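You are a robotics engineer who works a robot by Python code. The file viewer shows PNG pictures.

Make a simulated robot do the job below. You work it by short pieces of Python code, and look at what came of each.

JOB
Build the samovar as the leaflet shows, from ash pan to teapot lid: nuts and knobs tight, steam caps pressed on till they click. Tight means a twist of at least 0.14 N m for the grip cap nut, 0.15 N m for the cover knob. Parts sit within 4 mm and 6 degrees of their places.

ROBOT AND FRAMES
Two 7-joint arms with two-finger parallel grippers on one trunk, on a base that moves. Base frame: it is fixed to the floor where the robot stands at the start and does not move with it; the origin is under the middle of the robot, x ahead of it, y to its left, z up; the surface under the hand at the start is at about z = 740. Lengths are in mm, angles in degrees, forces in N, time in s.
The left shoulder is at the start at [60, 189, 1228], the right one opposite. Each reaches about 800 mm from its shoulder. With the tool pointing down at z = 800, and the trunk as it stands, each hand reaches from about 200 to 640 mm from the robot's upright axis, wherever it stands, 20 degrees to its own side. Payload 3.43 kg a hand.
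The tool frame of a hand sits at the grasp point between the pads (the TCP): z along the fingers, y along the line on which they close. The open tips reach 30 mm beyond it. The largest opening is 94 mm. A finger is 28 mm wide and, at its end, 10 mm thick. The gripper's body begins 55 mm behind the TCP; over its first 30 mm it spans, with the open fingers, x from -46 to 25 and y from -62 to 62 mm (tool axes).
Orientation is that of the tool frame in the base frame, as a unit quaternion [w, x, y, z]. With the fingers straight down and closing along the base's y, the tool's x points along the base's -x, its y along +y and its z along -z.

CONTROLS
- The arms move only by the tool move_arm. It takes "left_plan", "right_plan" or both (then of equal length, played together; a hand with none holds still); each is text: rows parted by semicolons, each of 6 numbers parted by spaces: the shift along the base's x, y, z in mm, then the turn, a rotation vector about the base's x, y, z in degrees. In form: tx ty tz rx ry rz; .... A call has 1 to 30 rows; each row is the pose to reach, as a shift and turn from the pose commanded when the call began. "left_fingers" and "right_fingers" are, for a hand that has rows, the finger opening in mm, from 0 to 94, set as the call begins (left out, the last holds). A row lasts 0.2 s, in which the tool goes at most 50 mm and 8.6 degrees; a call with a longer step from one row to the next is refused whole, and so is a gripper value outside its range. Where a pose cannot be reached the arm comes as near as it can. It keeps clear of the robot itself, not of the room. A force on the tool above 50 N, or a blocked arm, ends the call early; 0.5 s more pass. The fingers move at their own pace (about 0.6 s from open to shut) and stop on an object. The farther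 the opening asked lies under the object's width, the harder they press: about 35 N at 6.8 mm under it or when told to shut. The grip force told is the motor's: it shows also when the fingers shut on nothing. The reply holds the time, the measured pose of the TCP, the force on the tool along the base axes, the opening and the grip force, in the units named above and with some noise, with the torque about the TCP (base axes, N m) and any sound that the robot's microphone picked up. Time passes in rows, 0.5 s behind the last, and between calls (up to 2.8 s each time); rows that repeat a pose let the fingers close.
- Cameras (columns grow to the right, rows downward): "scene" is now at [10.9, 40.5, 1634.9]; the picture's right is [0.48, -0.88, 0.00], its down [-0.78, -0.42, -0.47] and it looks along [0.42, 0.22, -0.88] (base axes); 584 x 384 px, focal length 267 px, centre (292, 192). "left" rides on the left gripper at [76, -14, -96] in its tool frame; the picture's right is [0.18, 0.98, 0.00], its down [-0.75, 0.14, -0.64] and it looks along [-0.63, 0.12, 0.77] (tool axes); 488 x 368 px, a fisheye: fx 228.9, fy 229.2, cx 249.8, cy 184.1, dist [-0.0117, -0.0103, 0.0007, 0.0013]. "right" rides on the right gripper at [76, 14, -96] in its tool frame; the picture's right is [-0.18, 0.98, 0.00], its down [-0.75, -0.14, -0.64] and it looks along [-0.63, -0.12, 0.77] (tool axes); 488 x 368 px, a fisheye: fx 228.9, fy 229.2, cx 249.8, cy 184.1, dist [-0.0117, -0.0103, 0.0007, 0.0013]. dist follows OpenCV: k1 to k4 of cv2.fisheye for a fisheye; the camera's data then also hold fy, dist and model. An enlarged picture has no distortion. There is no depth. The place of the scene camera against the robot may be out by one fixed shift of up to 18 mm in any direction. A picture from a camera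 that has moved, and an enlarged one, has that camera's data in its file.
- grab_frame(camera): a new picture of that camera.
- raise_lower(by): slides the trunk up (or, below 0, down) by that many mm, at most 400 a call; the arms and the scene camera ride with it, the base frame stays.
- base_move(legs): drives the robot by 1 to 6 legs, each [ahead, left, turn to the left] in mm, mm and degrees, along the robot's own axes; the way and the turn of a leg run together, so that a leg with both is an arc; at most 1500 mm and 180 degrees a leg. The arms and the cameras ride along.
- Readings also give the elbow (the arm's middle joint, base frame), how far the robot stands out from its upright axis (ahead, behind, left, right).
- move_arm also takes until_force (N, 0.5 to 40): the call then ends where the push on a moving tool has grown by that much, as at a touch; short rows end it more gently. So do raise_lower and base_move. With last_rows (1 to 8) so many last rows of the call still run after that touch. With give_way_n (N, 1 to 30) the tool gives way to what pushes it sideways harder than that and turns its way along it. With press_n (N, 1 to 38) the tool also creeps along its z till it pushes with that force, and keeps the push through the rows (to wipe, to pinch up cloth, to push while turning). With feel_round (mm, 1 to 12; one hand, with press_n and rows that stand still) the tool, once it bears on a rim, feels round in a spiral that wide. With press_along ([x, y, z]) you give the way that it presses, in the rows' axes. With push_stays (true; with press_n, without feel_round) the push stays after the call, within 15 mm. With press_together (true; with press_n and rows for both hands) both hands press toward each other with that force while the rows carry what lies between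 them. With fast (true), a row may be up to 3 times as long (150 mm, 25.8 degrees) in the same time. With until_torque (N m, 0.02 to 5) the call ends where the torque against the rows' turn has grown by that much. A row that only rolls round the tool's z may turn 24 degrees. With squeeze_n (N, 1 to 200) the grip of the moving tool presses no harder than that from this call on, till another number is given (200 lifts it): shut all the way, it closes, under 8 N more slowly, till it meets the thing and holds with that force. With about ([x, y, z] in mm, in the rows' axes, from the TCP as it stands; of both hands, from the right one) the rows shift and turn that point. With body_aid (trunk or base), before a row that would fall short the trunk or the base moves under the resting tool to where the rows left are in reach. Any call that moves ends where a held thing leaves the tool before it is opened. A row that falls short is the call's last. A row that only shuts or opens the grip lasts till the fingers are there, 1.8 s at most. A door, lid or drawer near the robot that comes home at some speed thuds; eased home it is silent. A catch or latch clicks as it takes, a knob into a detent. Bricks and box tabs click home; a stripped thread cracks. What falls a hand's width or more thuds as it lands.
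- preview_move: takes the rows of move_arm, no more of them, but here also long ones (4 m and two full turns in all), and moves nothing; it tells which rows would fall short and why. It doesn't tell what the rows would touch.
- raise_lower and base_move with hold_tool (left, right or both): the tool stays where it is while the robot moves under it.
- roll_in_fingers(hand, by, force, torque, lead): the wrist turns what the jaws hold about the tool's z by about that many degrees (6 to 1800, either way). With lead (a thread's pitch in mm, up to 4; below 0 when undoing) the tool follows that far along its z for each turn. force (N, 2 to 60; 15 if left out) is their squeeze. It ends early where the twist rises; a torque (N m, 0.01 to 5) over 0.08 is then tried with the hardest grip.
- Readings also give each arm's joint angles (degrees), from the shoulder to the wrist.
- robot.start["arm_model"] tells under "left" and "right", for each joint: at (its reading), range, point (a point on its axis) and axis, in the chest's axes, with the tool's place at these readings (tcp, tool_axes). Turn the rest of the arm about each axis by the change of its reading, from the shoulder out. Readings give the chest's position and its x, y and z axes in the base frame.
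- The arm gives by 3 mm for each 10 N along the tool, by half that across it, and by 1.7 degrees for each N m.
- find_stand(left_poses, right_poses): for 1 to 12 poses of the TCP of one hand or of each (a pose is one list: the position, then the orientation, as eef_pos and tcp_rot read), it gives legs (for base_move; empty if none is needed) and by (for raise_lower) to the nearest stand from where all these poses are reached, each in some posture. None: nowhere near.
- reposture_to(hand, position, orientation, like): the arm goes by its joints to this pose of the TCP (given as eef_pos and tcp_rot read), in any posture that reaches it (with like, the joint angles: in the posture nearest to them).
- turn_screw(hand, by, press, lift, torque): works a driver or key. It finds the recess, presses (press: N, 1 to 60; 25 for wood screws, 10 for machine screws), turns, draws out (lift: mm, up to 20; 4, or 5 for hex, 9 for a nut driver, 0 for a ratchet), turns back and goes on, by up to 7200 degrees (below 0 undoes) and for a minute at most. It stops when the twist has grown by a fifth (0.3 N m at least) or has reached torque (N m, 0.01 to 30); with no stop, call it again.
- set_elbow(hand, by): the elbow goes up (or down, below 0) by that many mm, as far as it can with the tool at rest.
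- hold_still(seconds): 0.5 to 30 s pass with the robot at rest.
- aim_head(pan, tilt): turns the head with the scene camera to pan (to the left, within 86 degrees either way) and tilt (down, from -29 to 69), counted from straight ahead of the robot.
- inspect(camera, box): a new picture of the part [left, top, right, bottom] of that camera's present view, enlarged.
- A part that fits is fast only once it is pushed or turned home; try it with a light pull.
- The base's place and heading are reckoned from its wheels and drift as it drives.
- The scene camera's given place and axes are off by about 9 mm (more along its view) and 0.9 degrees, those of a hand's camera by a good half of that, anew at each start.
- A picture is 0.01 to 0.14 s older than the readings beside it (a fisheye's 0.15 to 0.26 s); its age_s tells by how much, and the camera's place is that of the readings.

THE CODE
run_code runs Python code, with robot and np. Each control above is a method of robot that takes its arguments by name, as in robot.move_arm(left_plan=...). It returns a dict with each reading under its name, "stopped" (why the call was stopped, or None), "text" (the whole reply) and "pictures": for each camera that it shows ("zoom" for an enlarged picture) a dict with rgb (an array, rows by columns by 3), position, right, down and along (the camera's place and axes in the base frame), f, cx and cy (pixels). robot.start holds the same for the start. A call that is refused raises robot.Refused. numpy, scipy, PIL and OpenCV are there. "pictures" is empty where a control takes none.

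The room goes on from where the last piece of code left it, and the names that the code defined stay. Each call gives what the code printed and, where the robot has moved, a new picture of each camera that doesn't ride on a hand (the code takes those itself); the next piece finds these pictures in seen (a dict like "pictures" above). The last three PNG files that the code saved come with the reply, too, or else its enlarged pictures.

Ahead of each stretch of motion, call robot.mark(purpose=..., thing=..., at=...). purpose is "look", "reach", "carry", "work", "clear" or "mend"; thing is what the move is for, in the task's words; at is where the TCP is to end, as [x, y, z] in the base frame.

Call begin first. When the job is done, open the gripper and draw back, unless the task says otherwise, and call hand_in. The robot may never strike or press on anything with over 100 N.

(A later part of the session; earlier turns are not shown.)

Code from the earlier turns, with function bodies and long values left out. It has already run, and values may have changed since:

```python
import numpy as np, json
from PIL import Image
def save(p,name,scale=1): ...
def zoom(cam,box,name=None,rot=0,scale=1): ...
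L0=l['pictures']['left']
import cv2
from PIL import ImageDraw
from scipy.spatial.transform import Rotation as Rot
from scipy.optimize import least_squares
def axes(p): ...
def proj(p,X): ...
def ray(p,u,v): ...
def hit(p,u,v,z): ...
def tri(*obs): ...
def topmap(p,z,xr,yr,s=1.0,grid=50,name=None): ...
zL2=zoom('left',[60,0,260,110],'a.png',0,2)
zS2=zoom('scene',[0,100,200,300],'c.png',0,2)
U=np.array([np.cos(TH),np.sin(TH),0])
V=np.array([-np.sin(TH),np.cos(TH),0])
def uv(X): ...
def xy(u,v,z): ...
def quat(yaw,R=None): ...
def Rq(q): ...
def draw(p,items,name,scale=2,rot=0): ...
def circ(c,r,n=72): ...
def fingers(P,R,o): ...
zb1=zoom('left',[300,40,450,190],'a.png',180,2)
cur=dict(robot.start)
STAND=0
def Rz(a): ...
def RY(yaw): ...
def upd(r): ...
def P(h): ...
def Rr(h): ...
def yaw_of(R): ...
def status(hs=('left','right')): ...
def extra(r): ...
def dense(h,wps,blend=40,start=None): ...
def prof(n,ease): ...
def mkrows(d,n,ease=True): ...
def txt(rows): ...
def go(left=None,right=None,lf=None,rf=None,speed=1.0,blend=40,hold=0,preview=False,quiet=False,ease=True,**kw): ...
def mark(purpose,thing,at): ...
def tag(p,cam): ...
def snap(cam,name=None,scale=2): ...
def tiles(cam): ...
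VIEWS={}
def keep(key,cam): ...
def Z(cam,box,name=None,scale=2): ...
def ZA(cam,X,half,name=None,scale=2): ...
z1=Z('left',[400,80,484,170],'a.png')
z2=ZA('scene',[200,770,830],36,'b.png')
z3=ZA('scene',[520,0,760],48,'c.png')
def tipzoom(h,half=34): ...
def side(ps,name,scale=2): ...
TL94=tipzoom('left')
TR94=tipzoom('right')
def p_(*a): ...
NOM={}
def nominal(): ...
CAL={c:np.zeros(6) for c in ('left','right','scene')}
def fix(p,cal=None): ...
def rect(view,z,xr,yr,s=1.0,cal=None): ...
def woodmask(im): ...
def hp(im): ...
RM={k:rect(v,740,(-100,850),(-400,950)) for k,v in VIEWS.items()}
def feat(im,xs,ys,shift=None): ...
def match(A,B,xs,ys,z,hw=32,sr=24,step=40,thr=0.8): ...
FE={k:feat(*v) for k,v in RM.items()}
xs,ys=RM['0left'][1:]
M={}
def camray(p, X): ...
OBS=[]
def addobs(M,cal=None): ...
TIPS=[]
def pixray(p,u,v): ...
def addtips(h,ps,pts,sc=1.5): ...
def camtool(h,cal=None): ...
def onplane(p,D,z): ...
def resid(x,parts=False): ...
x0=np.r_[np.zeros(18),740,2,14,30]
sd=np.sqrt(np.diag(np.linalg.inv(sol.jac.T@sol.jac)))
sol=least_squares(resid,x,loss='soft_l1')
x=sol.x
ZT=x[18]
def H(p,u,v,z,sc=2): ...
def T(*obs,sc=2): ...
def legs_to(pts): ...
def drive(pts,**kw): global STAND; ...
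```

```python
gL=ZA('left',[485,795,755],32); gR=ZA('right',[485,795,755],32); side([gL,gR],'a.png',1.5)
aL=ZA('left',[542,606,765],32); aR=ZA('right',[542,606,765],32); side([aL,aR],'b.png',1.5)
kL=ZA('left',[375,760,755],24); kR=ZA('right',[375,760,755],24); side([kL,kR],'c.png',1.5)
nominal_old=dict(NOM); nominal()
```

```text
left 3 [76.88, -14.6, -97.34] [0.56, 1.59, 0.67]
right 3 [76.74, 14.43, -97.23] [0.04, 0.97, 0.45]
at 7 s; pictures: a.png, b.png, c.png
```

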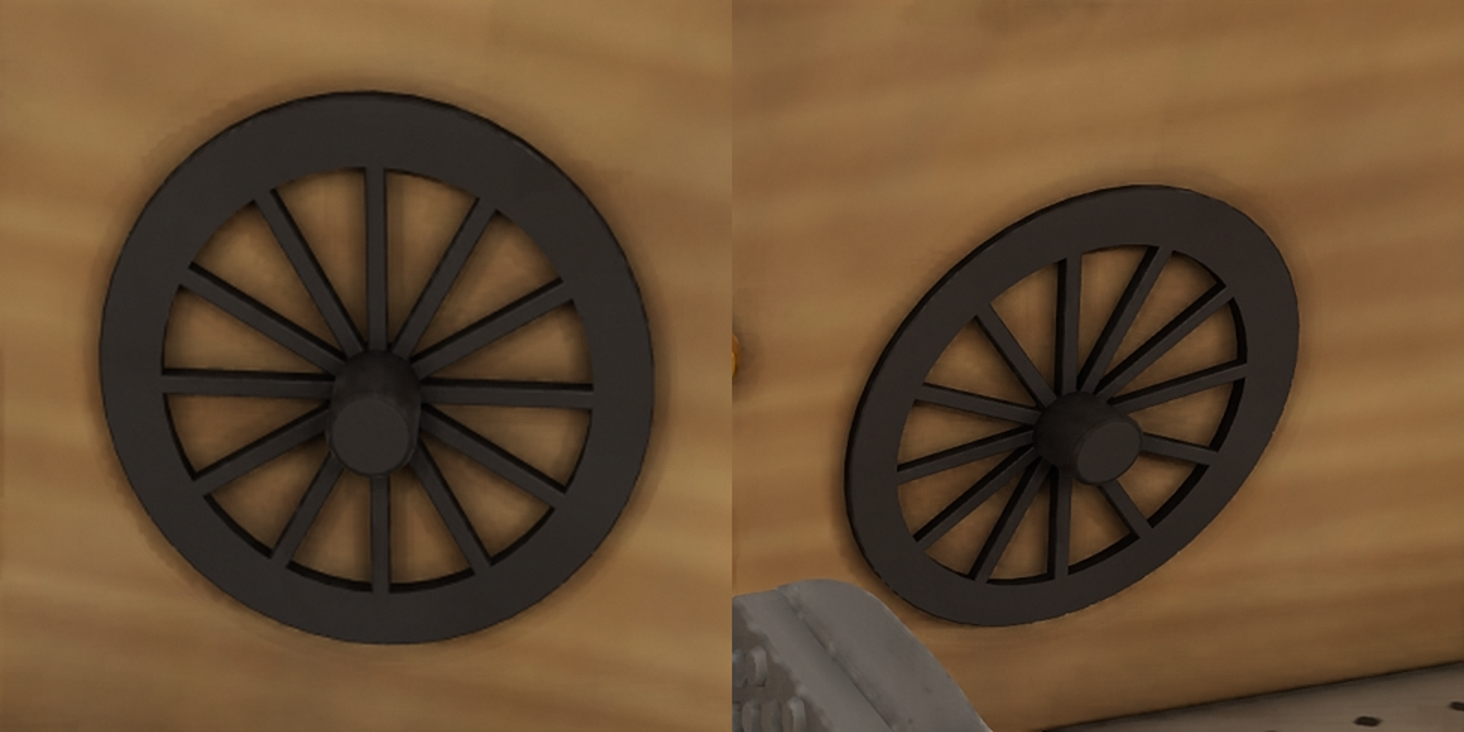

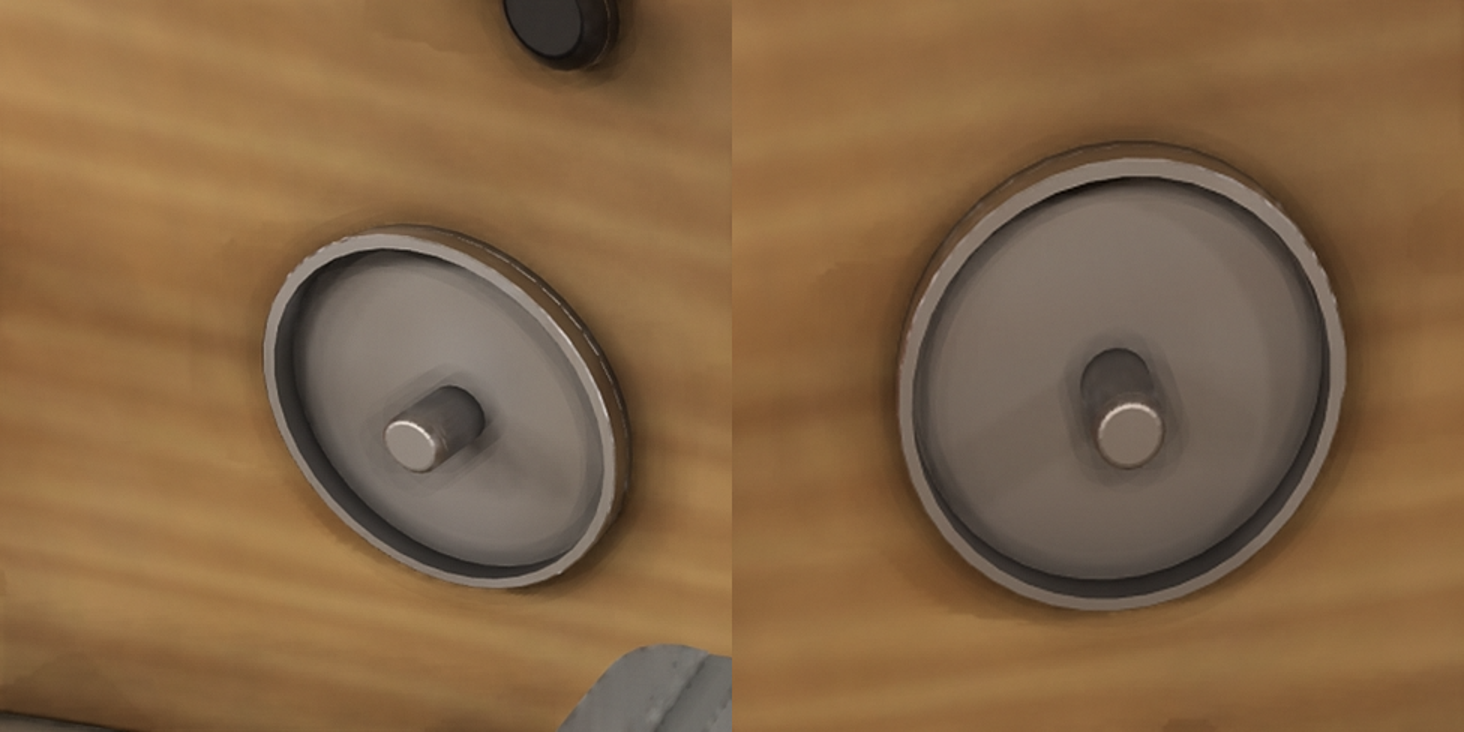

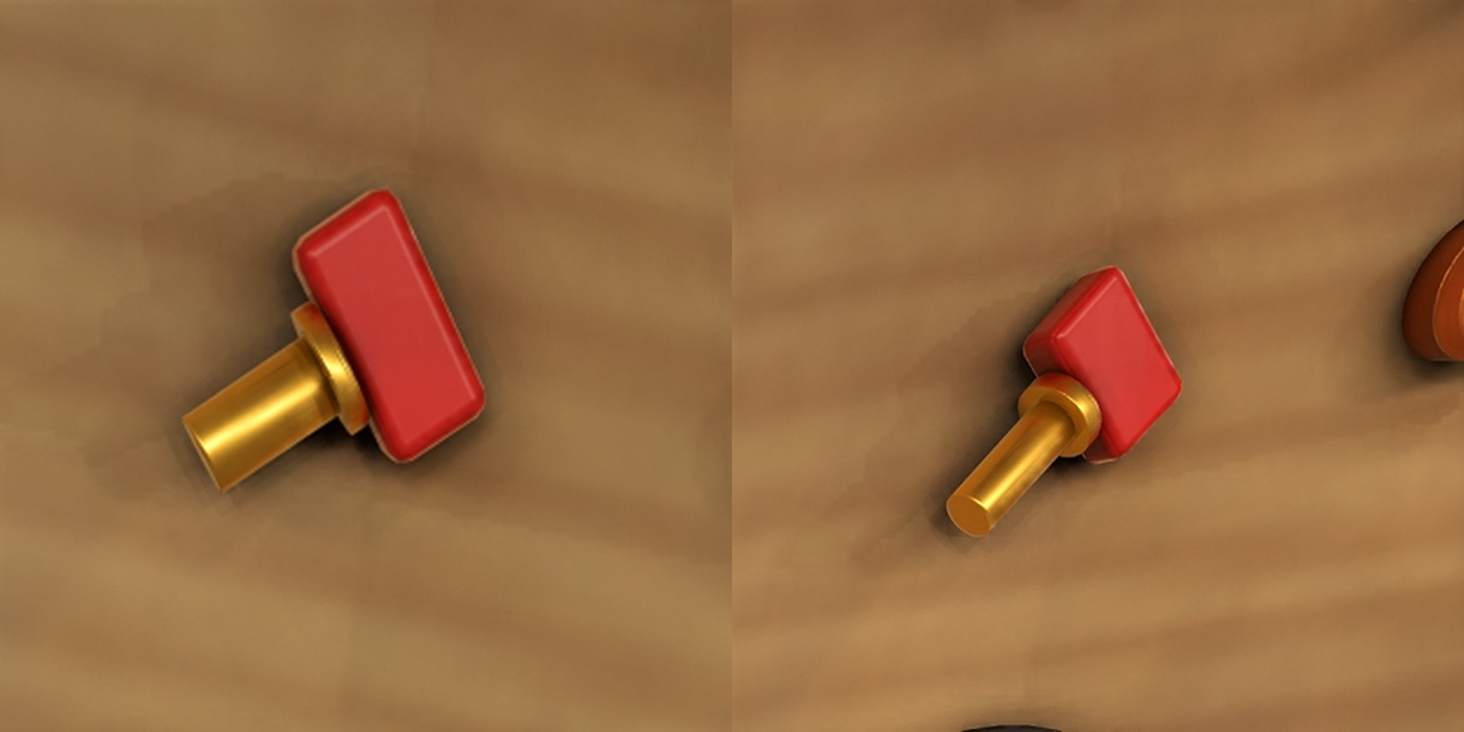

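```python
from scipy.ndimage import map_coordinates
def edges(p,c,r,k,arc=None,n=90,nrm=None):
    q=fix(p); a=np.linspace(0,2*np.pi,n,endpoint=False) if arc is None else np.radians(np.linspace(arc[0],arc[1],n))
    Bm=np.eye(3) if nrm is None else nrm
    f=lambda a:proj(q,np.array(c)+r*np.stack([np.cos(a),np.sin(a),0*a],1)@Bm.T)
    u=f(a); t=f(a+1e-3)-u; t/=np.linalg.norm(t,axis=1)[:,None]; nn=np.stack([t[:,1],-t[:,0]],1)
    if '_s' not in p: p['_s']=cv2.GaussianBlur(np.sqrt(p['rgb'].astype(np.float32)),(0,0),0.8)
    s=np.arange(-k-1,k+1.01,0.25); pts=u[:,None,:]+nn[:,None,:]*s[None,:,None]
    v=np.stack([map_coordinates(p['_s'][...,ch],[pts[...,1]-0.5,pts[...,0]-0.5],order=1,mode='nearest') for ch in range(3)],-1)
    g=np.linalg.norm(v[:,8:]-v[:,:-8],axis=2); s2=s[4:-4]; g=g*np.exp(-0.5*(s2/(k*1.2))**2)
    i=g.argmax(1); Hh,Ww=p['rgb'].shape[:2]
    ok=(g.max(1)>0.25)&(u[:,0]>3)&(u[:,0]<Ww-3)&(u[:,1]>3)&(u[:,1]<Hh-3)&(i>0)&(i<g.shape[1]-1)
    return (u+nn*s2[i][:,None])[ok]
def rays(p,pts):
    q=fix(p); return np.array(q['position']),np.array([ray(q,*w)[1] for w in pts])
def fitc(ps,c,r,fz=False,fr=False,ks=(10,5,3,2),arcs=None,pr=True):
    c=np.array(c,float); c0=c.copy(); r0=r
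    for k in ks:
        D=[rays(p,edges(p,c,r,k,None if arcs is None else arcs[i])) for i,p in enumerate(ps)]
        def res(x):
            o=[]
            for O,d in D:
                X=O+d*((x[2]-O[2])/d[:,2])[:,None]; o.append(np.hypot(X[:,0]-x[0],X[:,1]-x[1])-x[3])
            return np.r_[np.concatenate(o),(x[2]-c0[2])*(1e3 if fz else 1e-3),(x[3]-r0)*(1e3 if fr else 1e-3)]
        s=least_squares(res,np.r_[c,r],loss='cauchy',f_scale=0.25); c=s.x[:3]; r=s.x[3]
    e=res(s.x)[:-2]
    if pr: print('circle',np.round(c,2).tolist(),'r %.2f'%r,'n',len(e),'inl %.2f'%np.mean(np.abs(e)<0.4),'med %.2f'%np.median(np.abs(e)))
    return c,r
def show(ps,items,name,scale=1.5):
    ims=[]
    for p in ps:
        q=fix(p); im=Image.fromarray(p['rgb']); im=im.resize((int(im.width*scale),int(im.height*scale)),Image.BICUBIC); d=ImageDraw.Draw(im)
        for it in items:
            w=proj(q,it)*scale
            if len(w)==1:
                u,v=w[0]; d.line([(u-7,v),(u+7,v)],fill=(0,255,0)); d.line([(u,v-7),(u,v+7)],fill=(0,255,0))
            elif len(w)>20:
                for u,v in w: d.ellipse([u-0.8,v-0.8,u+0.8,v+0.8],fill=(0,255,0))
            else: d.line([tuple(a) for a in w],fill=(0,255,0))
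        ims.append(im)
    out=Image.new('RGB',(sum(i.width for i in ims),max(i.height for i in ims))); x_=0
    for i in ims: out.paste(i,(x_,0)); x_+=i.width
    out.save(name)
def T2(ps,a,b): return T((ps[0],*a),(ps[1],b[0]-ps[0]['rgb'].shape[1]*1.5,b[1]),sc=1.5)
hub,e=T2([gL,gR],(371,436),(1107,449)); print('hub top',hub,e)
post,e=T2([aL,aR],(410,445),(1130,434)); print('post top',post,e)
cg,rg=fitc([gL,gR],[hub[0],hub[1],ZT+4],57); ch,rh=fitc([gL,gR],hub,7.5,ks=(3,2))
ca,ra=fitc([aL,aR],[post[0],post[1],ZT+12],46); cp,rp=fitc([aL,aR],post,6,ks=(4,2))
show([gL,gR],[circ(cg,rg),circ(ch,rh,30),circ([*ch[:2],cg[2]],9,30)],'a.png'); show([aL,aR],[circ(ca,ra),circ(cp,rp,30),circ([*cp[:2],ZT+3],rp,30)],'b.png')
print('key stem end',T2([kL,kR],(203,452),(970,516)),'corners',T2([kL,kR],(385,203),(1117,277)),T2([kL,kR],(473,400),(1174,387)),T2([kL,kR],(404,449),(1118,449)),T2([kL,kR],(309,255),(1057,336)))
```

```text
hub top [486.6 797.6 770.5] [0.9, 0.9]
post top [543.8 609.8 776.8] [0.8, 0.8]
circle [487.79, 798.8, 746.37] r 57.90 n 139 inl 0.83 med 0.20
circle [485.7, 797.16, 770.94] r 7.50 n 143 inl 0.87 med 0.08
circle [542.63, 610.15, 757.56] r 43.86 n 147 inl 0.87 med 0.11
circle [544.48, 610.14, 776.65] r 5.92 n 164 inl 0.91 med 0.13
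key stem end (array([394.8, 742.9, 758.5]), [1.6, 1.6]) corners (array([351.5, 750.2, 756.6]), [1.5, 1.5]) (array([365.6, 775.5, 754.8]), [1.0, 1.0]) (array([377.4, 769.9, 755.5]), [1.4, 1.4]) (array([363. , 743.7, 757. ]), [1.2, 1.2])
at 7 s; pictures: a.png, b.png
```

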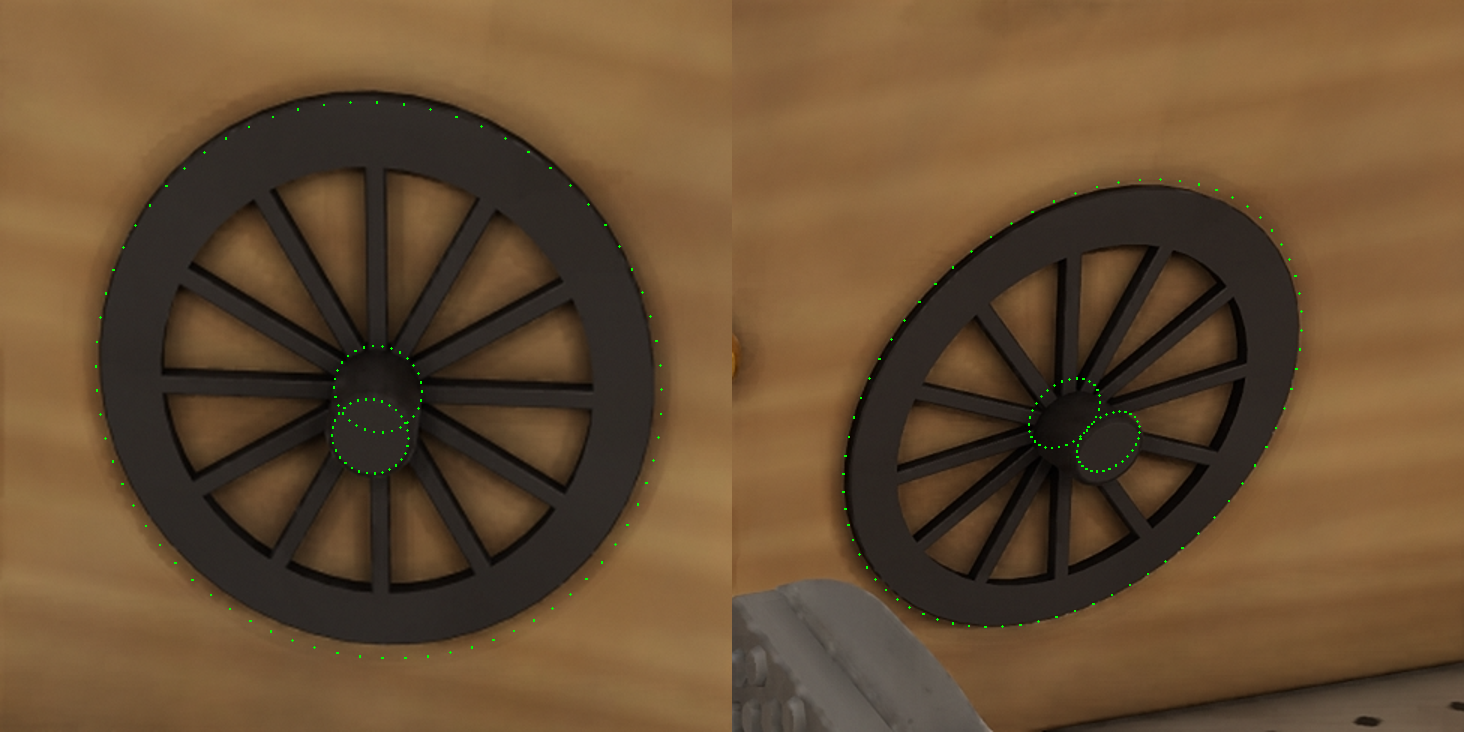

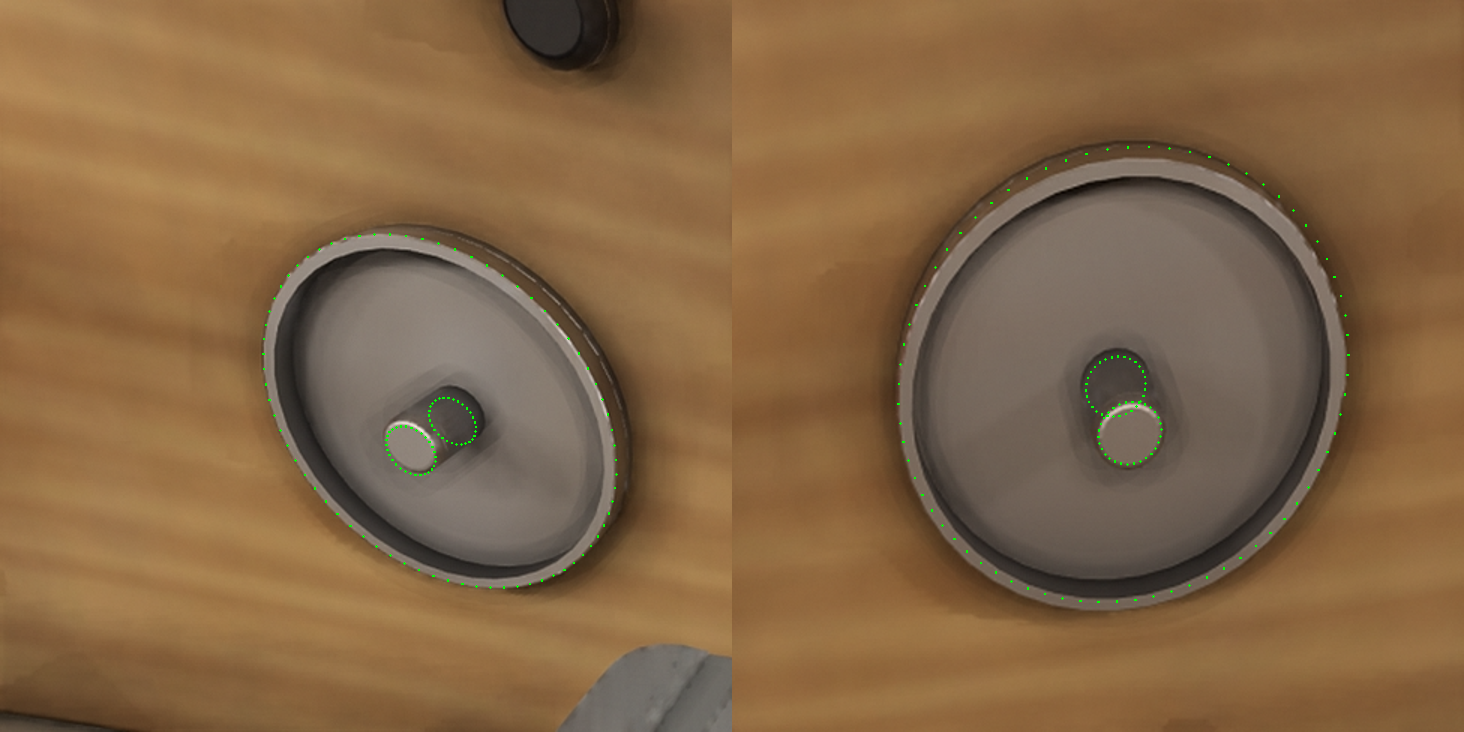

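```python
mark('reach','ash pan and grate',[544,610,845])
go(left=[([470,794,960],22),[486,797.5,845]],right=[([530,595,960],22),[544,610,845]],lf=40,rf=40)
gL=ZA('left',[486,797.5,760],70); aR=ZA('right',[544,610,765],70); side([gL,aR],'a.png',1.5)
def tipzoom(h,half=34):
    out=[]
    for s in (-1,1):
        t,R=camtool(h); X=np.array([0,s*(cur[h+'_opening']/2+3),27]); c=R.inv().apply(X-t)
        f=robot.grab_frame(camera=h)['pictures'][h]; Xw=np.array(f['position'])+axes(f).T@c
        out.append(ZA(h,Xw,half))
    return out
TL40=tipzoom('left'); TR40=tipzoom('right'); side(TL40,'b.png',1.5); side(TR40,'c.png',1.5)
for c in ('left','right'): keep('3'+c,c)
```

```text
>> left joints allow a turn about the tool's z of: [180.0, -160.0] | right joints allow a turn about the tool's z of: [160.0, -180.0]
left [488.  798.  844.4] uv [751.4 557.1 844.4] yaw 22.3 z [0.0, 0.0, -1.0] F [0.1, -0.3, 0.2] T [0.03, 0.02, 0.02] open 40.1 g 0.1 j [-6.5, 77.2, 13.0, 47.4, -0.1, 42.3, 7.2] el [285.4, 745.1, 1228.0]
right [541.  608.8 845.8] uv [729.7 361.8 845.8] yaw 22.1 z [0.002, 0.002, -1.0] F [0.1, 0.1, 0.4] T [-0.03, 0.01, -0.02] open 40.0 g 0.1 j [-14.0, 75.9, 11.2, 53.5, 0.3, 39.0, 13.4] el [375.0, 494.6, 1243.1]
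t 9.6 stopped None base [-2.7, 461.9, 21.8] chest [-1.5, 463.6, 1227.4]
at 10 s; pictures: scene, a.png, b.png, c.png
```

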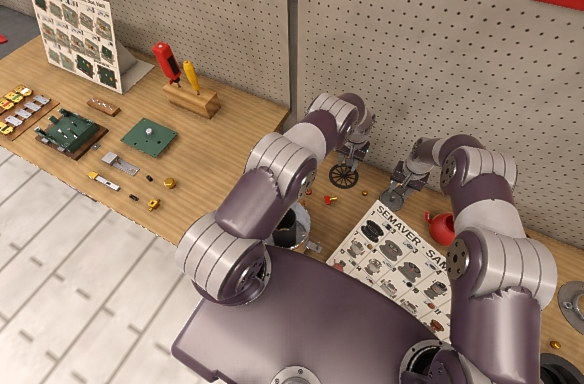

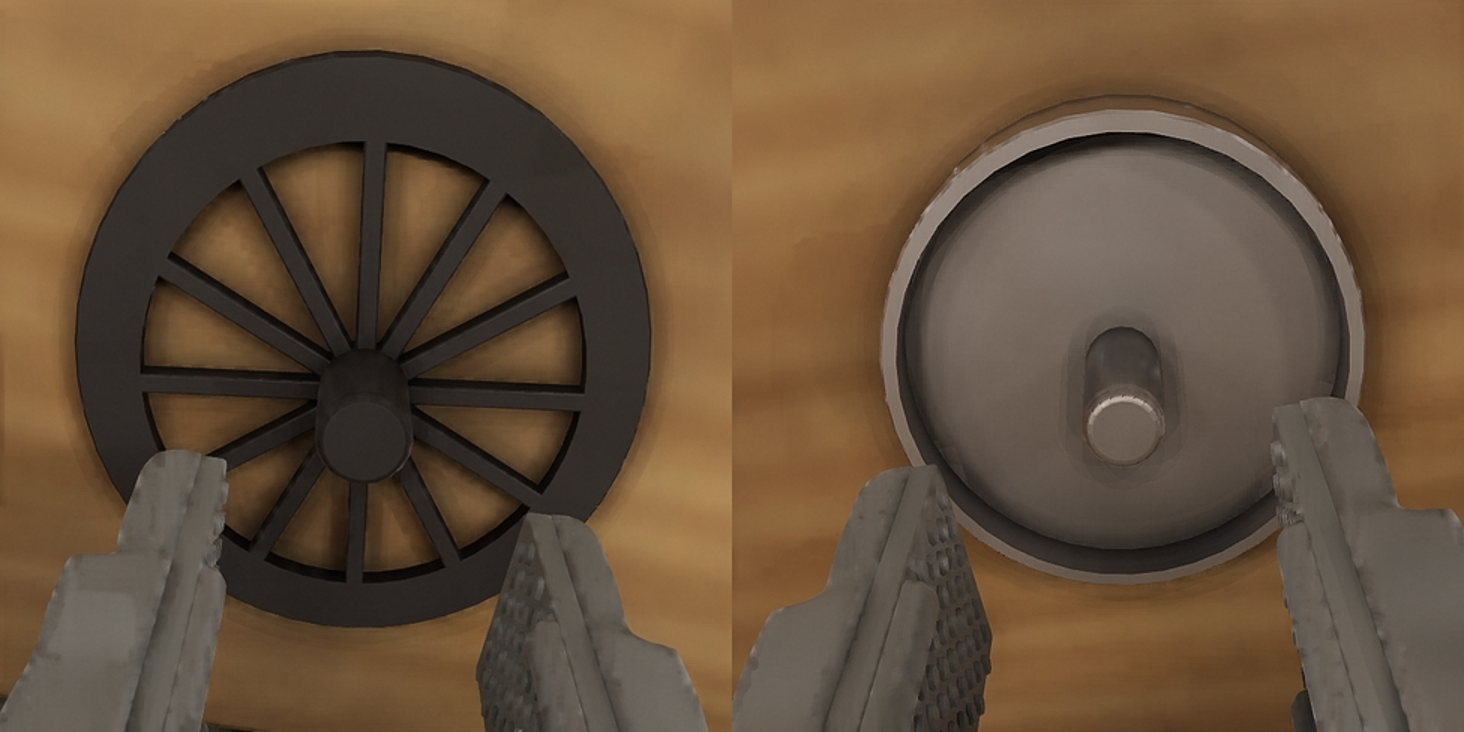

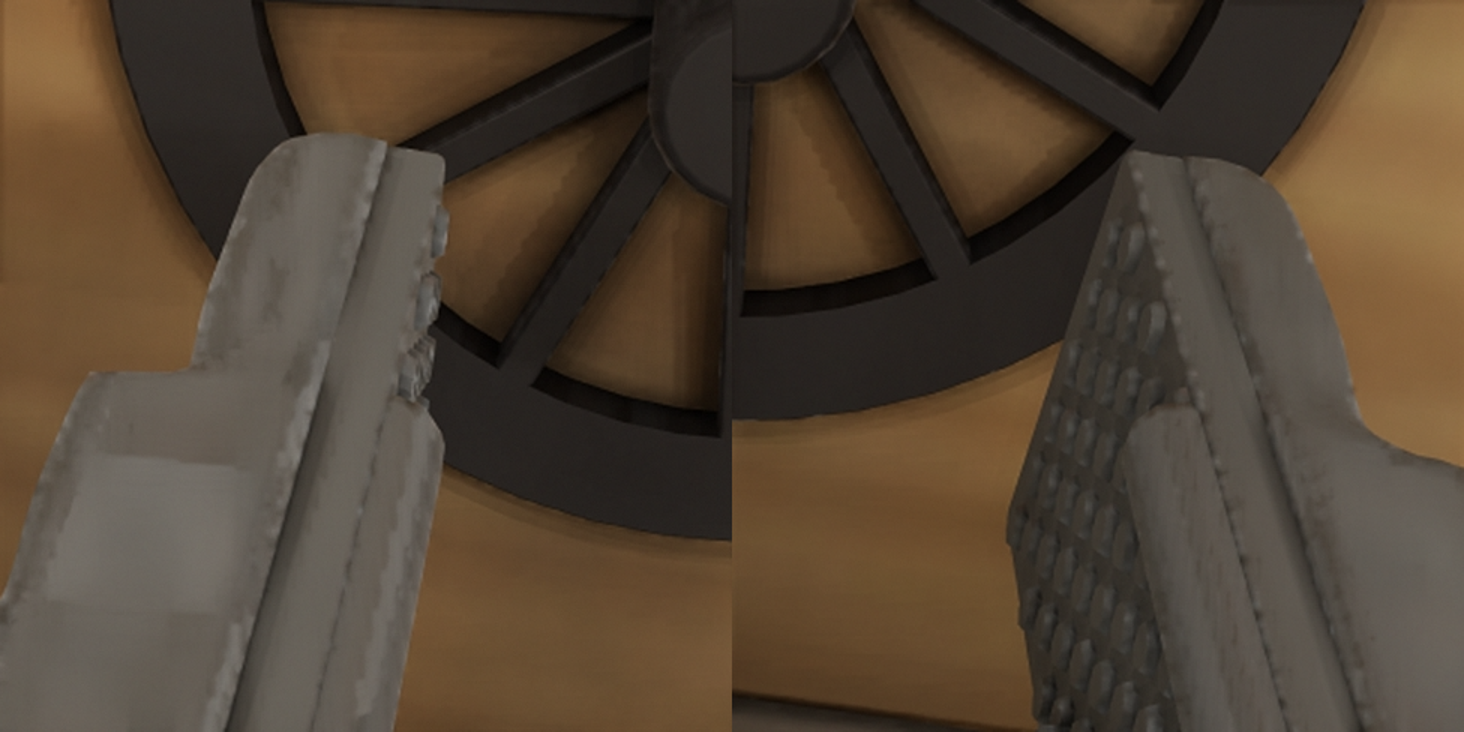

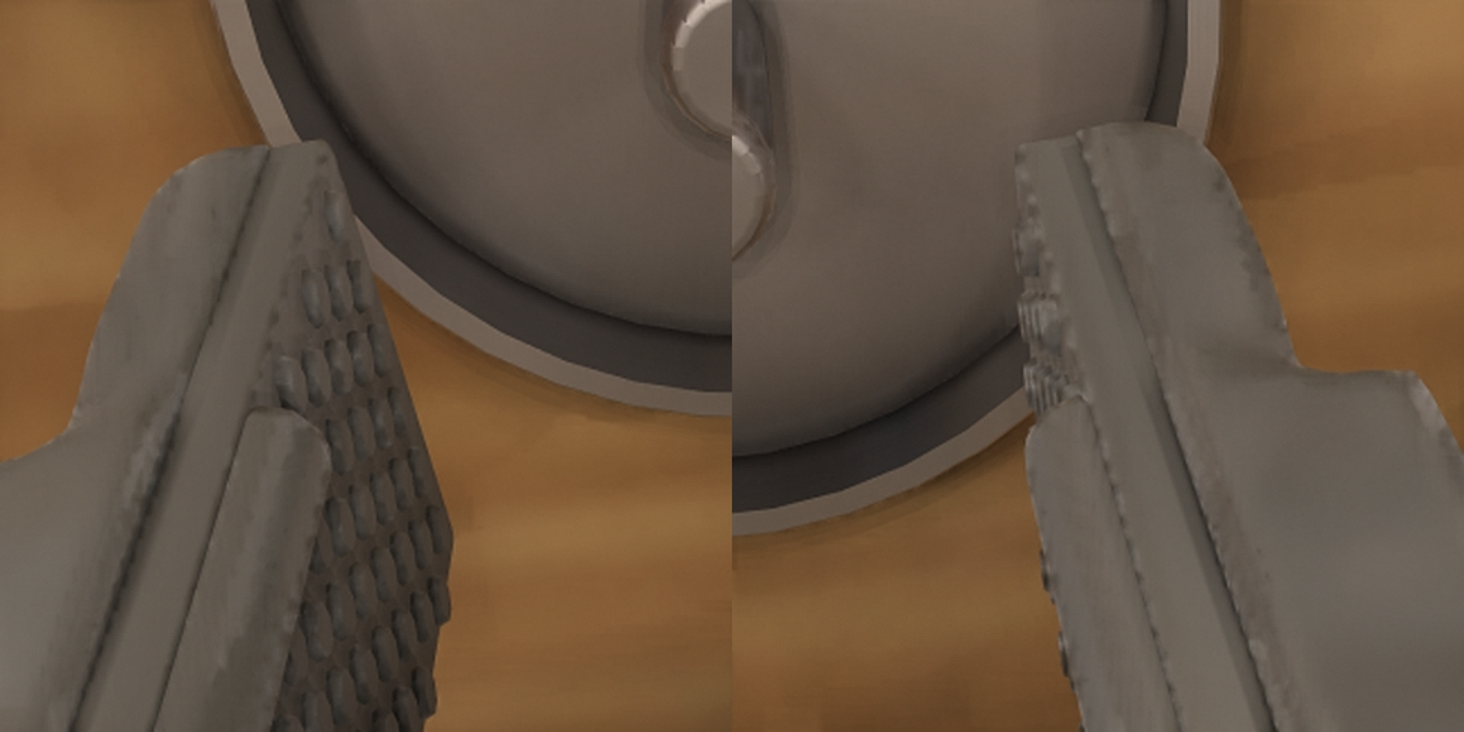

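```python
addtips('left',TL40,[(444,156),None,(1128,151),(1006,528)])
addtips('right',TR40,[(328,141),(453,535),(1015,145),None])
nominal()
ZT=745
def build(keys):
    for k in keys:
        RM[k]=rect(VIEWS[k],ZT,(-100,850),(-400,950)); FE[k]=feat(*RM[k])
def matchall(pairs,step=30,hw=26,sr=14,thr=0.82):
    M={}
    for a,b in pairs:
        m=match(FE[a],FE[b],xs,ys,ZT,hw=hw,sr=sr,step=step,thr=thr)
        if len(m)>=2: M[a,b]=m
    addobs(M); return M
OBS.clear(); ks=list(VIEWS); build(ks)
M=matchall([(a,b) for i,a in enumerate(ks) for b in ks[i+1:]])
print({k:len(v) for k,v in M.items()})
def bundle(pr=True):
    ks=list(VIEWS); sts=sorted({VIEWS[k]['full']['stand'] for k in ks}); n0=22; nv=len(ks)
    def poses(x):
        cal=dict(left=x[0:6],right=x[6:12],scene=x[12:18]); F={}
        for i,k in enumerate(ks):
            p=VIEWS[k]['full']; q=fix(p,cal); e=x[n0+6*i:n0+6*i+6]; j=sts.index(p['stand']); s=np.zeros(3) if j==0 else x[n0+6*nv+3*(j-1):n0+6*nv+3*j]
            b=np.r_[p['base'][:2],0]; Rs=Rz(s[2]); o=Rs.apply(q['position']+e[:3]-b)+b+[s[0],s[1],0]
            F[k]=(o,(Rs*Rot.from_rotvec(e[3:],degrees=True)).apply(axes(q)))
        return cal,F
    def res(x,parts=False):
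        cal,F=poses(x); z=x[18]; r=[]; pr={}
        def op(k,D):
            o,A=F[k]; W=D@A; return o+W*((z-o[2])/W[:,2])[:,None]
        for a,b,da,db in OBS:
            e=op(a,da)-op(b,db); e=np.stack([e@U,e@V],1); r.append((e/[0.4,1.2]).ravel()); pr[a,b]=e
        rt=[]
        for h,d,sx,sy,o in TIPS:
            t,R=camtool(h,cal); X=np.array([sx*x[20],sy*(o/2+x[19]),x[21]]); c=R.inv().apply(X-t); rt.append((c/c[2]-d/d[2])[:2]*c[2])
        r.append(np.ravel(rt)/0.15); pr['tips']=np.array(rt)
        r=np.concatenate(r); r=np.sign(r)*np.sqrt(2*(np.sqrt(1+r*r)-1))
        pri=np.r_[x[0:3]/4,x[3:6]/0.5,x[6:9]/4,x[9:12]/0.5,x[12:15]/10,x[15:18]/0.9,(z-740)/8,x[19]/3,(x[20]-14)/0.5,(x[21]-30)/0.2]
        pv=(x[n0:n0+6*nv].reshape(-1,6)/[0.7,0.7,0.7,0.08,0.08,0.08]).ravel(); ps=(x[n0+6*nv:].reshape(-1,3)/[10,10,1]).ravel()
        return pr if parts else np.r_[r,pri,pv,ps]
    x0=np.r_[CAL['left'],CAL['right'],CAL['scene'],ZT,2,14,30,np.zeros(6*nv+3*(len(sts)-1))]
    sol=least_squares(res,x0,method='lm'); x=sol.x; sd=np.sqrt(np.diag(np.linalg.inv(sol.jac.T@sol.jac)))
    if pr:
        print(np.round(x[:22],2).tolist()); print(np.round(sd[:22],2).tolist())
        for i,k in enumerate(ks): print(k,np.round(x[n0+6*i:n0+6*i+6],2).tolist())
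        print('stands',np.round(x[n0+6*nv:],2).tolist()); print('tips',np.round(res(x,True)['tips'],2).tolist())
    return x
xb=bundle()
```

```text
left 4 [76.96, -14.61, -97.31] [0.5, 1.38, 0.58]
right 4 [76.76, 14.79, -97.39] [0.06, 1.04, 0.47]
{('0left', '0right'): 5, ('0left', '0scene'): 6, ('0left', '1left'): 24, ('0left', '1scene'): 21, ('0left', '2left'): 8, ('0left', '2right'): 6, ('0left', '2scene'): 11, ('0left', '3left'): 4, ('0left', '3right'): 4, ('0right', '0scene'): 32, ('0right', '1left'): 41, ('0right', '1right'): 35, ('0right', '1scene'): 44, ('0right', '2left'): 6, ('0right', '2right'): 30, ('0right', '3right'): 2, ('0scene', '1left'): 54, ('0scene', '1right'): 53, ('0scene', '1scene'): 68, ('0scene', '2left'): 19, ('0scene', '2right'): 40, ('0scene', '2scene'): 22, ('0scene', '3left'): 4, ('0scene', '3right'): 3, ('1left', '1right'): 83, ('1left', '1scene'): 83, ('1left', '2left'): 74, ('1left', '2right'): 113, ('1left', '2scene'): 39, ('1left', '3left'): 15, ('1left', '3right'): 23, ('1right', '1scene'): 65, ('1right', '2left'): 42, ('1right', '2right'): 74, ('1right', '2scene'): 10, ('1right', '3right'): 14, ('1scene', '2left'): 25, ('1scene', '2right'): 59, ('1scene', '2scene'): 28, ('1scene', '3left'): 11, ('1scene', '3right'): 4, ('2left', '2right'): 97, ('2left', '2scene'): 58, ('2left', '3left'): 26, ('2left', '3right'): 32, ('2right', '2scene'): 53, ('2right', '3left'): 27, ('2right', '3right'): 35, ('2scene', '3left'): 22, ('2scene', '3right'): 11, ('3left', '3right'): 9}
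[-0.62, 1.03, 4.53, 0.39, 0.33, -0.01, -1.98, 0.78, 14.63, 0.69, -0.18, -0.62, -0.27, -2.55, 15.61, -0.34, -0.67, 0.21, 741.03, 0.9, 13.69, 29.96]
[0.15, 0.21, 0.52, 0.05, 0.05, 0.05, 0.14, 0.21, 0.52, 0.05, 0.05, 0.05, 0.78, 0.69, 0.99, 0.05, 0.06, 0.07, 0.71, 0.13, 0.08, 0.2]
0left [-0.29, 0.11, 0.1, 0.02, 0.02, 0.03]
0right [-0.3, -0.14, -0.49, 0.01, -0.05, 0.05]
0scene [-0.19, 0.28, 0.13, 0.02, 0.03, 0.03]
1left [-0.12, -0.7, -1.46, 0.01, -0.08, 0.07]
1right [1.14, 0.22, -0.41, 0.02, -0.06, -0.07]
1scene [-0.24, 0.21, -0.11, 0.03, 0.01, 0.03]
2left [1.37, 0.13, 0.33, -0.02, 0.05, -0.01]
2right [-0.69, 1.44, 0.62, -0.06, 0.01, 0.07]
2scene [0.61, -0.26, -0.08, -0.03, -0.05, -0.06]
3left [-0.72, -0.98, 1.18, -0.09, -0.01, -0.06]
3right [-0.57, -0.31, 0.18, -0.01, 0.11, 0.06]
stands [0.56, 2.5, -0.25]
tips [[0.11, -0.06], [-0.0, 0.05], [-0.05, 0.04], [-0.15, 0.21], [-0.14, -0.12], [-0.0, -0.16], [-0.08, 0.13], [-0.12, -0.04], [0.13, 0.05], [0.22, -0.6], [0.08, -0.12], [0.01, 0.16], [0.02, 0.14]]
at 10 s; pictures: none, as the robot has not moved
```

```python
def setcal(x):
    global ZT
    CAL.update(left=x[0:6].copy(),right=x[6:12].copy(),scene=x[12:18].copy()); ZT=x[18]
setcal(xb)
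def tcp_from(p):
    t,R=NOM[p['cam']]; Rt=Rot.from_matrix(axes(p).T)*R.inv(); return np.array(p['position'])-Rt.apply(t),Rt
gL=ZA('left',[486,797.5,760],70); aR=ZA('right',[544,610,765],70)
cg,rg=fitc([gL],[486,797.5,ZT+4],57,fz=True,ks=(16,8,4,2)); cgi,rgi=fitc([gL],cg,45,fz=True,ks=(8,4,2))
h1=H(gL,364,441,768,1.5); print('hub top at 768',h1, 'at 770',H(gL,364,441,770,1.5))
ca,ra=fitc([aR],[544,610,ZT+12],44,fz=True,ks=(12,6,3,2))
for z in (772,774,776): print('post top',H(aR,1123-732,430,z,1.5))
show([gL,aR],[circ(cg,rg),circ(cgi,rgi),circ(ca,ra)],'a.png')
for p in (gL,aR): print(tcp_from(p)[0],p['P'],np.round(tcp_from(p)[1].apply([0,0,1]),4).tolist())
```

```text
circle [487.76, 798.93, 745.03] r 56.09 n 83 inl 0.99 med 0.09
circle [487.97, 799.1, 745.03] r 43.67 n 74 inl 0.99 med 0.06
hub top at 768 [487.9 798.9 768. ] at 770 [487.1 798.4 770. ]
circle [544.8, 611.47, 753.03] r 42.86 n 66 inl 0.91 med 0.13
post top [546.7 611.7 772. ]
post top [545.8 611.5 774. ]
post top [544.9 611.3 776. ]
[487.9 797.9 844.4] [488.  798.  844.4] [0.0, 0.0013, -1.0]
[540.6 609.6 846.3] [541.  608.8 845.8] [0.0022, 0.0026, -1.0]
at 10 s; pictures: a.png
```

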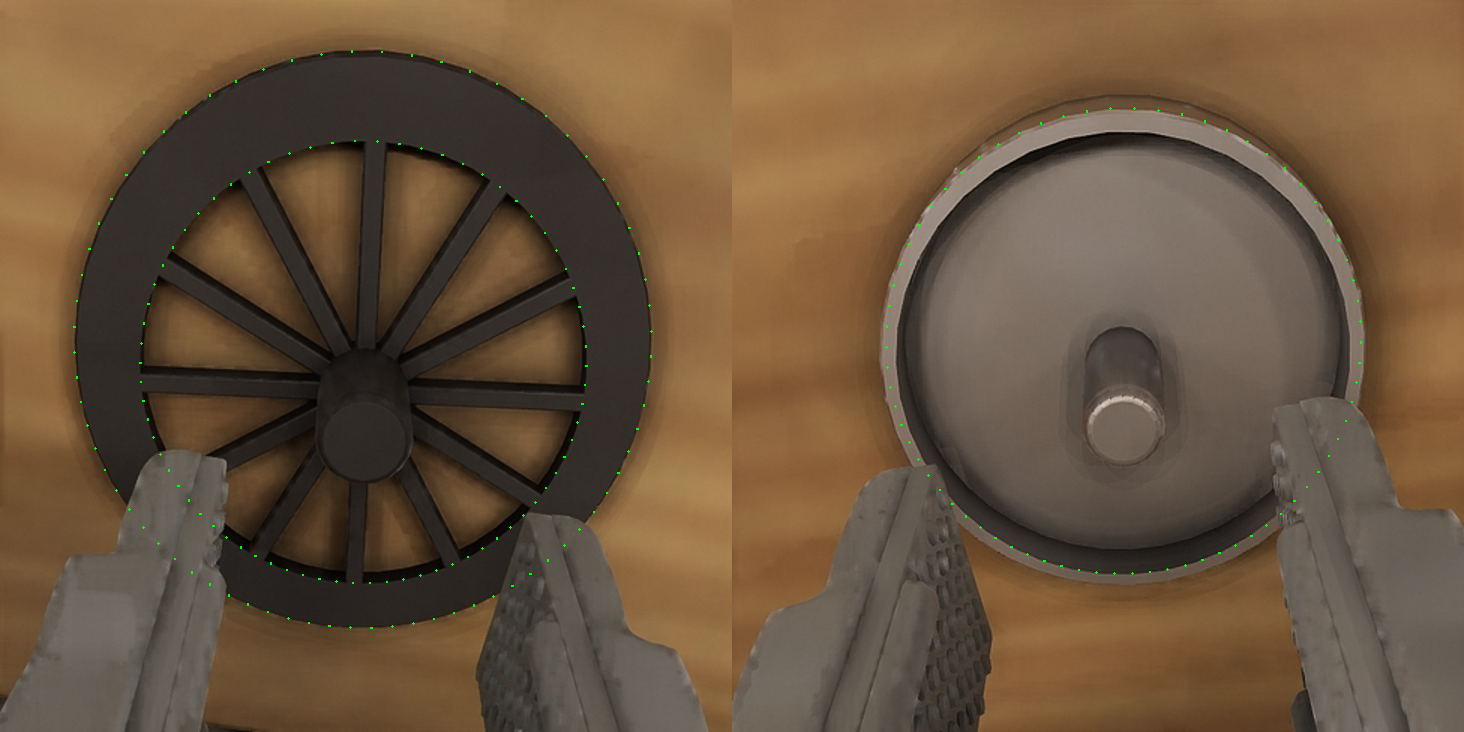

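```python
POSE={}
def refresh():
    for h in ('left','right'):
        p=robot.grab_frame(camera=h)['pictures'][h]; p['cam']=h; POSE[h]=tcp_from(p)
def upd(r):
    for k,v in r.items():
        if k!='pictures': cur[k]=v
    refresh(); return r
def P(h): return POSE[h][0].copy()
def Rr(h): return POSE[h][1]
def tag(p,cam):
    p['cam']=cam; p['stand']=STAND
    if cam!='scene': p['P']=np.array(cur[cam+'_eef_pos']); p['R']=Rq(cur[cam+'_tcp_rot']); p['open']=cur[cam+'_opening']
    p['chest']=np.array(cur['chest position']); p['base']=np.array(cur['robot x, y, heading']); p['head']=cur['head pan, tilt']
    return p
refresh()
def grip(lf=None,rf=None,n=1,**kw):
    a={}
    if lf is not None: a.update(left_plan=txt([np.zeros(6)]*n),left_fingers=lf)
    if rf is not None: a.update(right_plan=txt([np.zeros(6)]*n),right_fingers=rf)
    r=upd(robot.move_arm(**a,**kw)); extra(r); status([h for h,f in (('left',lf),('right',rf)) if f is not None]); return r
mark('reach','ash pan and grate',[545.3,611.5,782])
go(left=[([487.9,799,778.5],22)],right=[([545.3,611.5,782],22)],speed=0.6)
grip(0,0)
gL=ZA('left',P('left')-[0,0,30],80); aR=ZA('right',P('right')-[0,0,30],80); side([gL,aR],'a.png',1.5)
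```

```text
>> left joints allow a turn about the tool's z of: [180.0, -160.0] | right joints allow a turn about the tool's z of: [160.0, -180.0]
left [486.  800.6 779.8] uv [750.5 560.2 779.8] yaw 22.1 z [-0.001, 0.001, -1.0] F [0.7, -0.2, -0.6] T [0.01, -0.01, -0.01] open 40.1 g 0.1 j [-6.3, 92.6, 8.0, 35.5, -0.1, 43.8, 6.9] el [281.6, 744.7, 1158.6]
right [550.4 609.5 780.4] uv [738.6 359.  780.4] yaw 22.1 z [0.002, -0.007, -1.0] F [0.1, 0.3, -0.8] T [0.0, -0.02, 0.0] open 40.0 g 0.1 j [-13.7, 93.1, 5.4, 38.4, -0.4, 43.0, 13.6] el [375.9, 488.6, 1161.7]
t 10.8 stopped None base [-2.7, 461.9, 21.8] chest [-1.2, 463.6, 1227.4]
>> left joints allow a turn about the tool's z of: [180.0, -160.0] | right joints allow a turn about the tool's z of: [160.0, -180.0]
left [486.7 800.5 779.3] uv [751.1 559.9 779.3] yaw 21.7 z [-0.0, -0.004, -1.0] F [-0.2, 0.0, 1.1] T [-0.09, -0.06, 0.0] open 16.9 g 34.7 j [-6.2, 92.7, 7.9, 35.4, 0.1, 43.9, 6.2] el [280.1, 741.8, 1157.4]
right [549.4 610.7 780.5] uv [738.2 360.4 780.5] yaw 22.1 z [0.001, -0.007, -1.0] F [0.6, 0.3, -1.9] T [0.08, 0.0, 0.01] open 12.6 g 35.5 j [-13.8, 93.4, 5.3, 38.1, -0.4, 43.2, 13.6] el [375.9, 488.6, 1161.7]
t 11.3 stopped None base [-2.7, 461.9, 21.8] chest [-1.3, 463.7, 1227.4]
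at 11 s; pictures: scene, a.png
```

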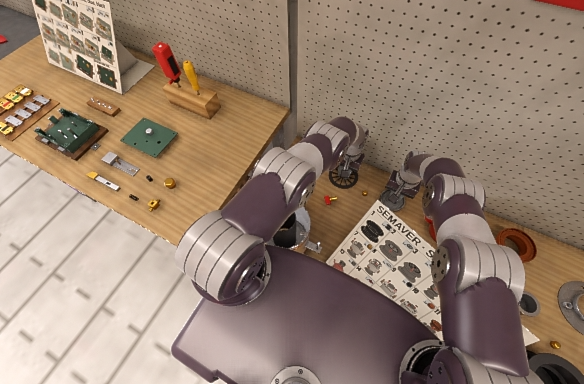

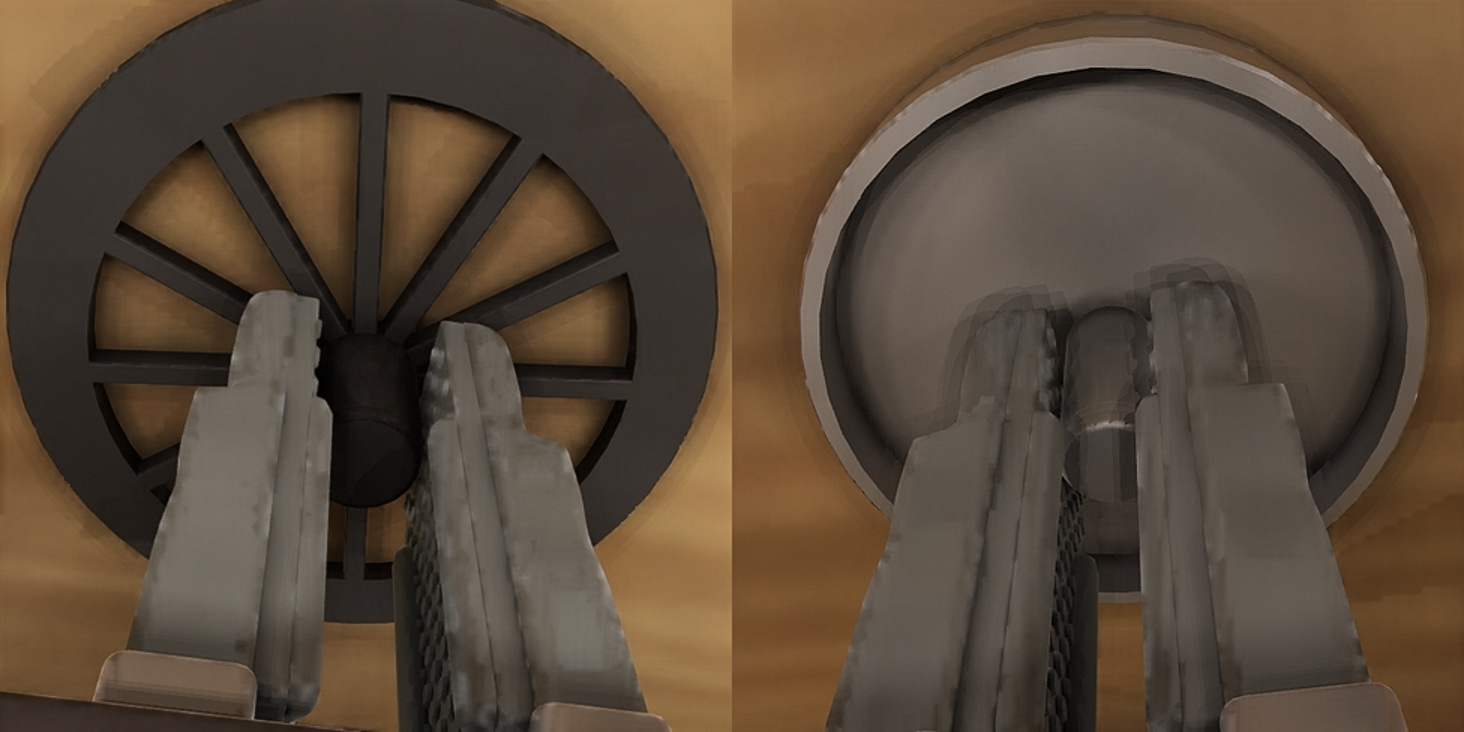

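```python
cg,rg=fitc([gL],[487.9,799,ZT+4],43.7,fz=True,ks=(12,6,3)); ca,ra=fitc([aR],[545.3,611.5,ZT+12],43,fz=True,ks=(14,8,4,2))
def intool(h,X): return Rr(h).inv().apply(np.array(X)-P(h))
def world(h,x): return P(h)+Rr(h).apply(x)
G_grate=intool('left',cg); G_pan=intool('right',ca); print(G_grate,G_pan)
mark('carry','ash pan and grate',xy(640,325,1110))
go(left=[[486,800,860],(xy(700,560,1020),22),xy(620,560,1110)],right=[[549,610,860],(xy(690,345,1020),22),xy(620,325,1110)])
gL=ZA('left',P('left')-[0,0,30],80); aR=ZA('right',P('right')-[0,0,30],80)
show([gL,aR],[circ(world('left',G_grate),43.7),circ(world('right',G_pan),ra)],'a.png')
```

```text
circle [487.95, 801.02, 745.03] r 43.77 n 64 inl 0.95 med 0.05
circle [546.2, 610.51, 753.03] r 42.77 n 49 inl 0.96 med 0.12
[-1.4  0.1 34.3] [ 3.   1.2 27.5]
>> left joints allow a turn about the tool's z of: [180.0, -160.0] | right joints allow a turn about the tool's z of: [160.0, -180.0]
left [ 362.6  751.2 1109.6] uv [ 617.6  560.7 1109.6] yaw 22.2 z [0.001, 0.002, -1.0] F [0.3, 0.1, -1.9] T [-0.01, -0.01, 0.02] open 16.9 g 35.5 j [-8.4, 16.5, 22.7, 95.2, -0.2, 45.5, 9.2] el [150.0, 697.1, 1478.3]
right [ 456.1  535.5 1111.3] uv [ 623.5  325.6 1111.3] yaw 22.2 z [-0.003, -0.001, -1.0] F [1.0, 0.1, -1.5] T [-0.03, -0.01, -0.02] open 12.6 g 35.5 j [-12.5, 20.8, 17.3, 95.7, 0.1, 46.2, 11.9] el [273.7, 413.4, 1480.5]
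t 13.6 stopped None base [-2.7, 461.9, 21.8] chest [-1.0, 462.4, 1227.7]
at 14 s; pictures: scene, a.png
```

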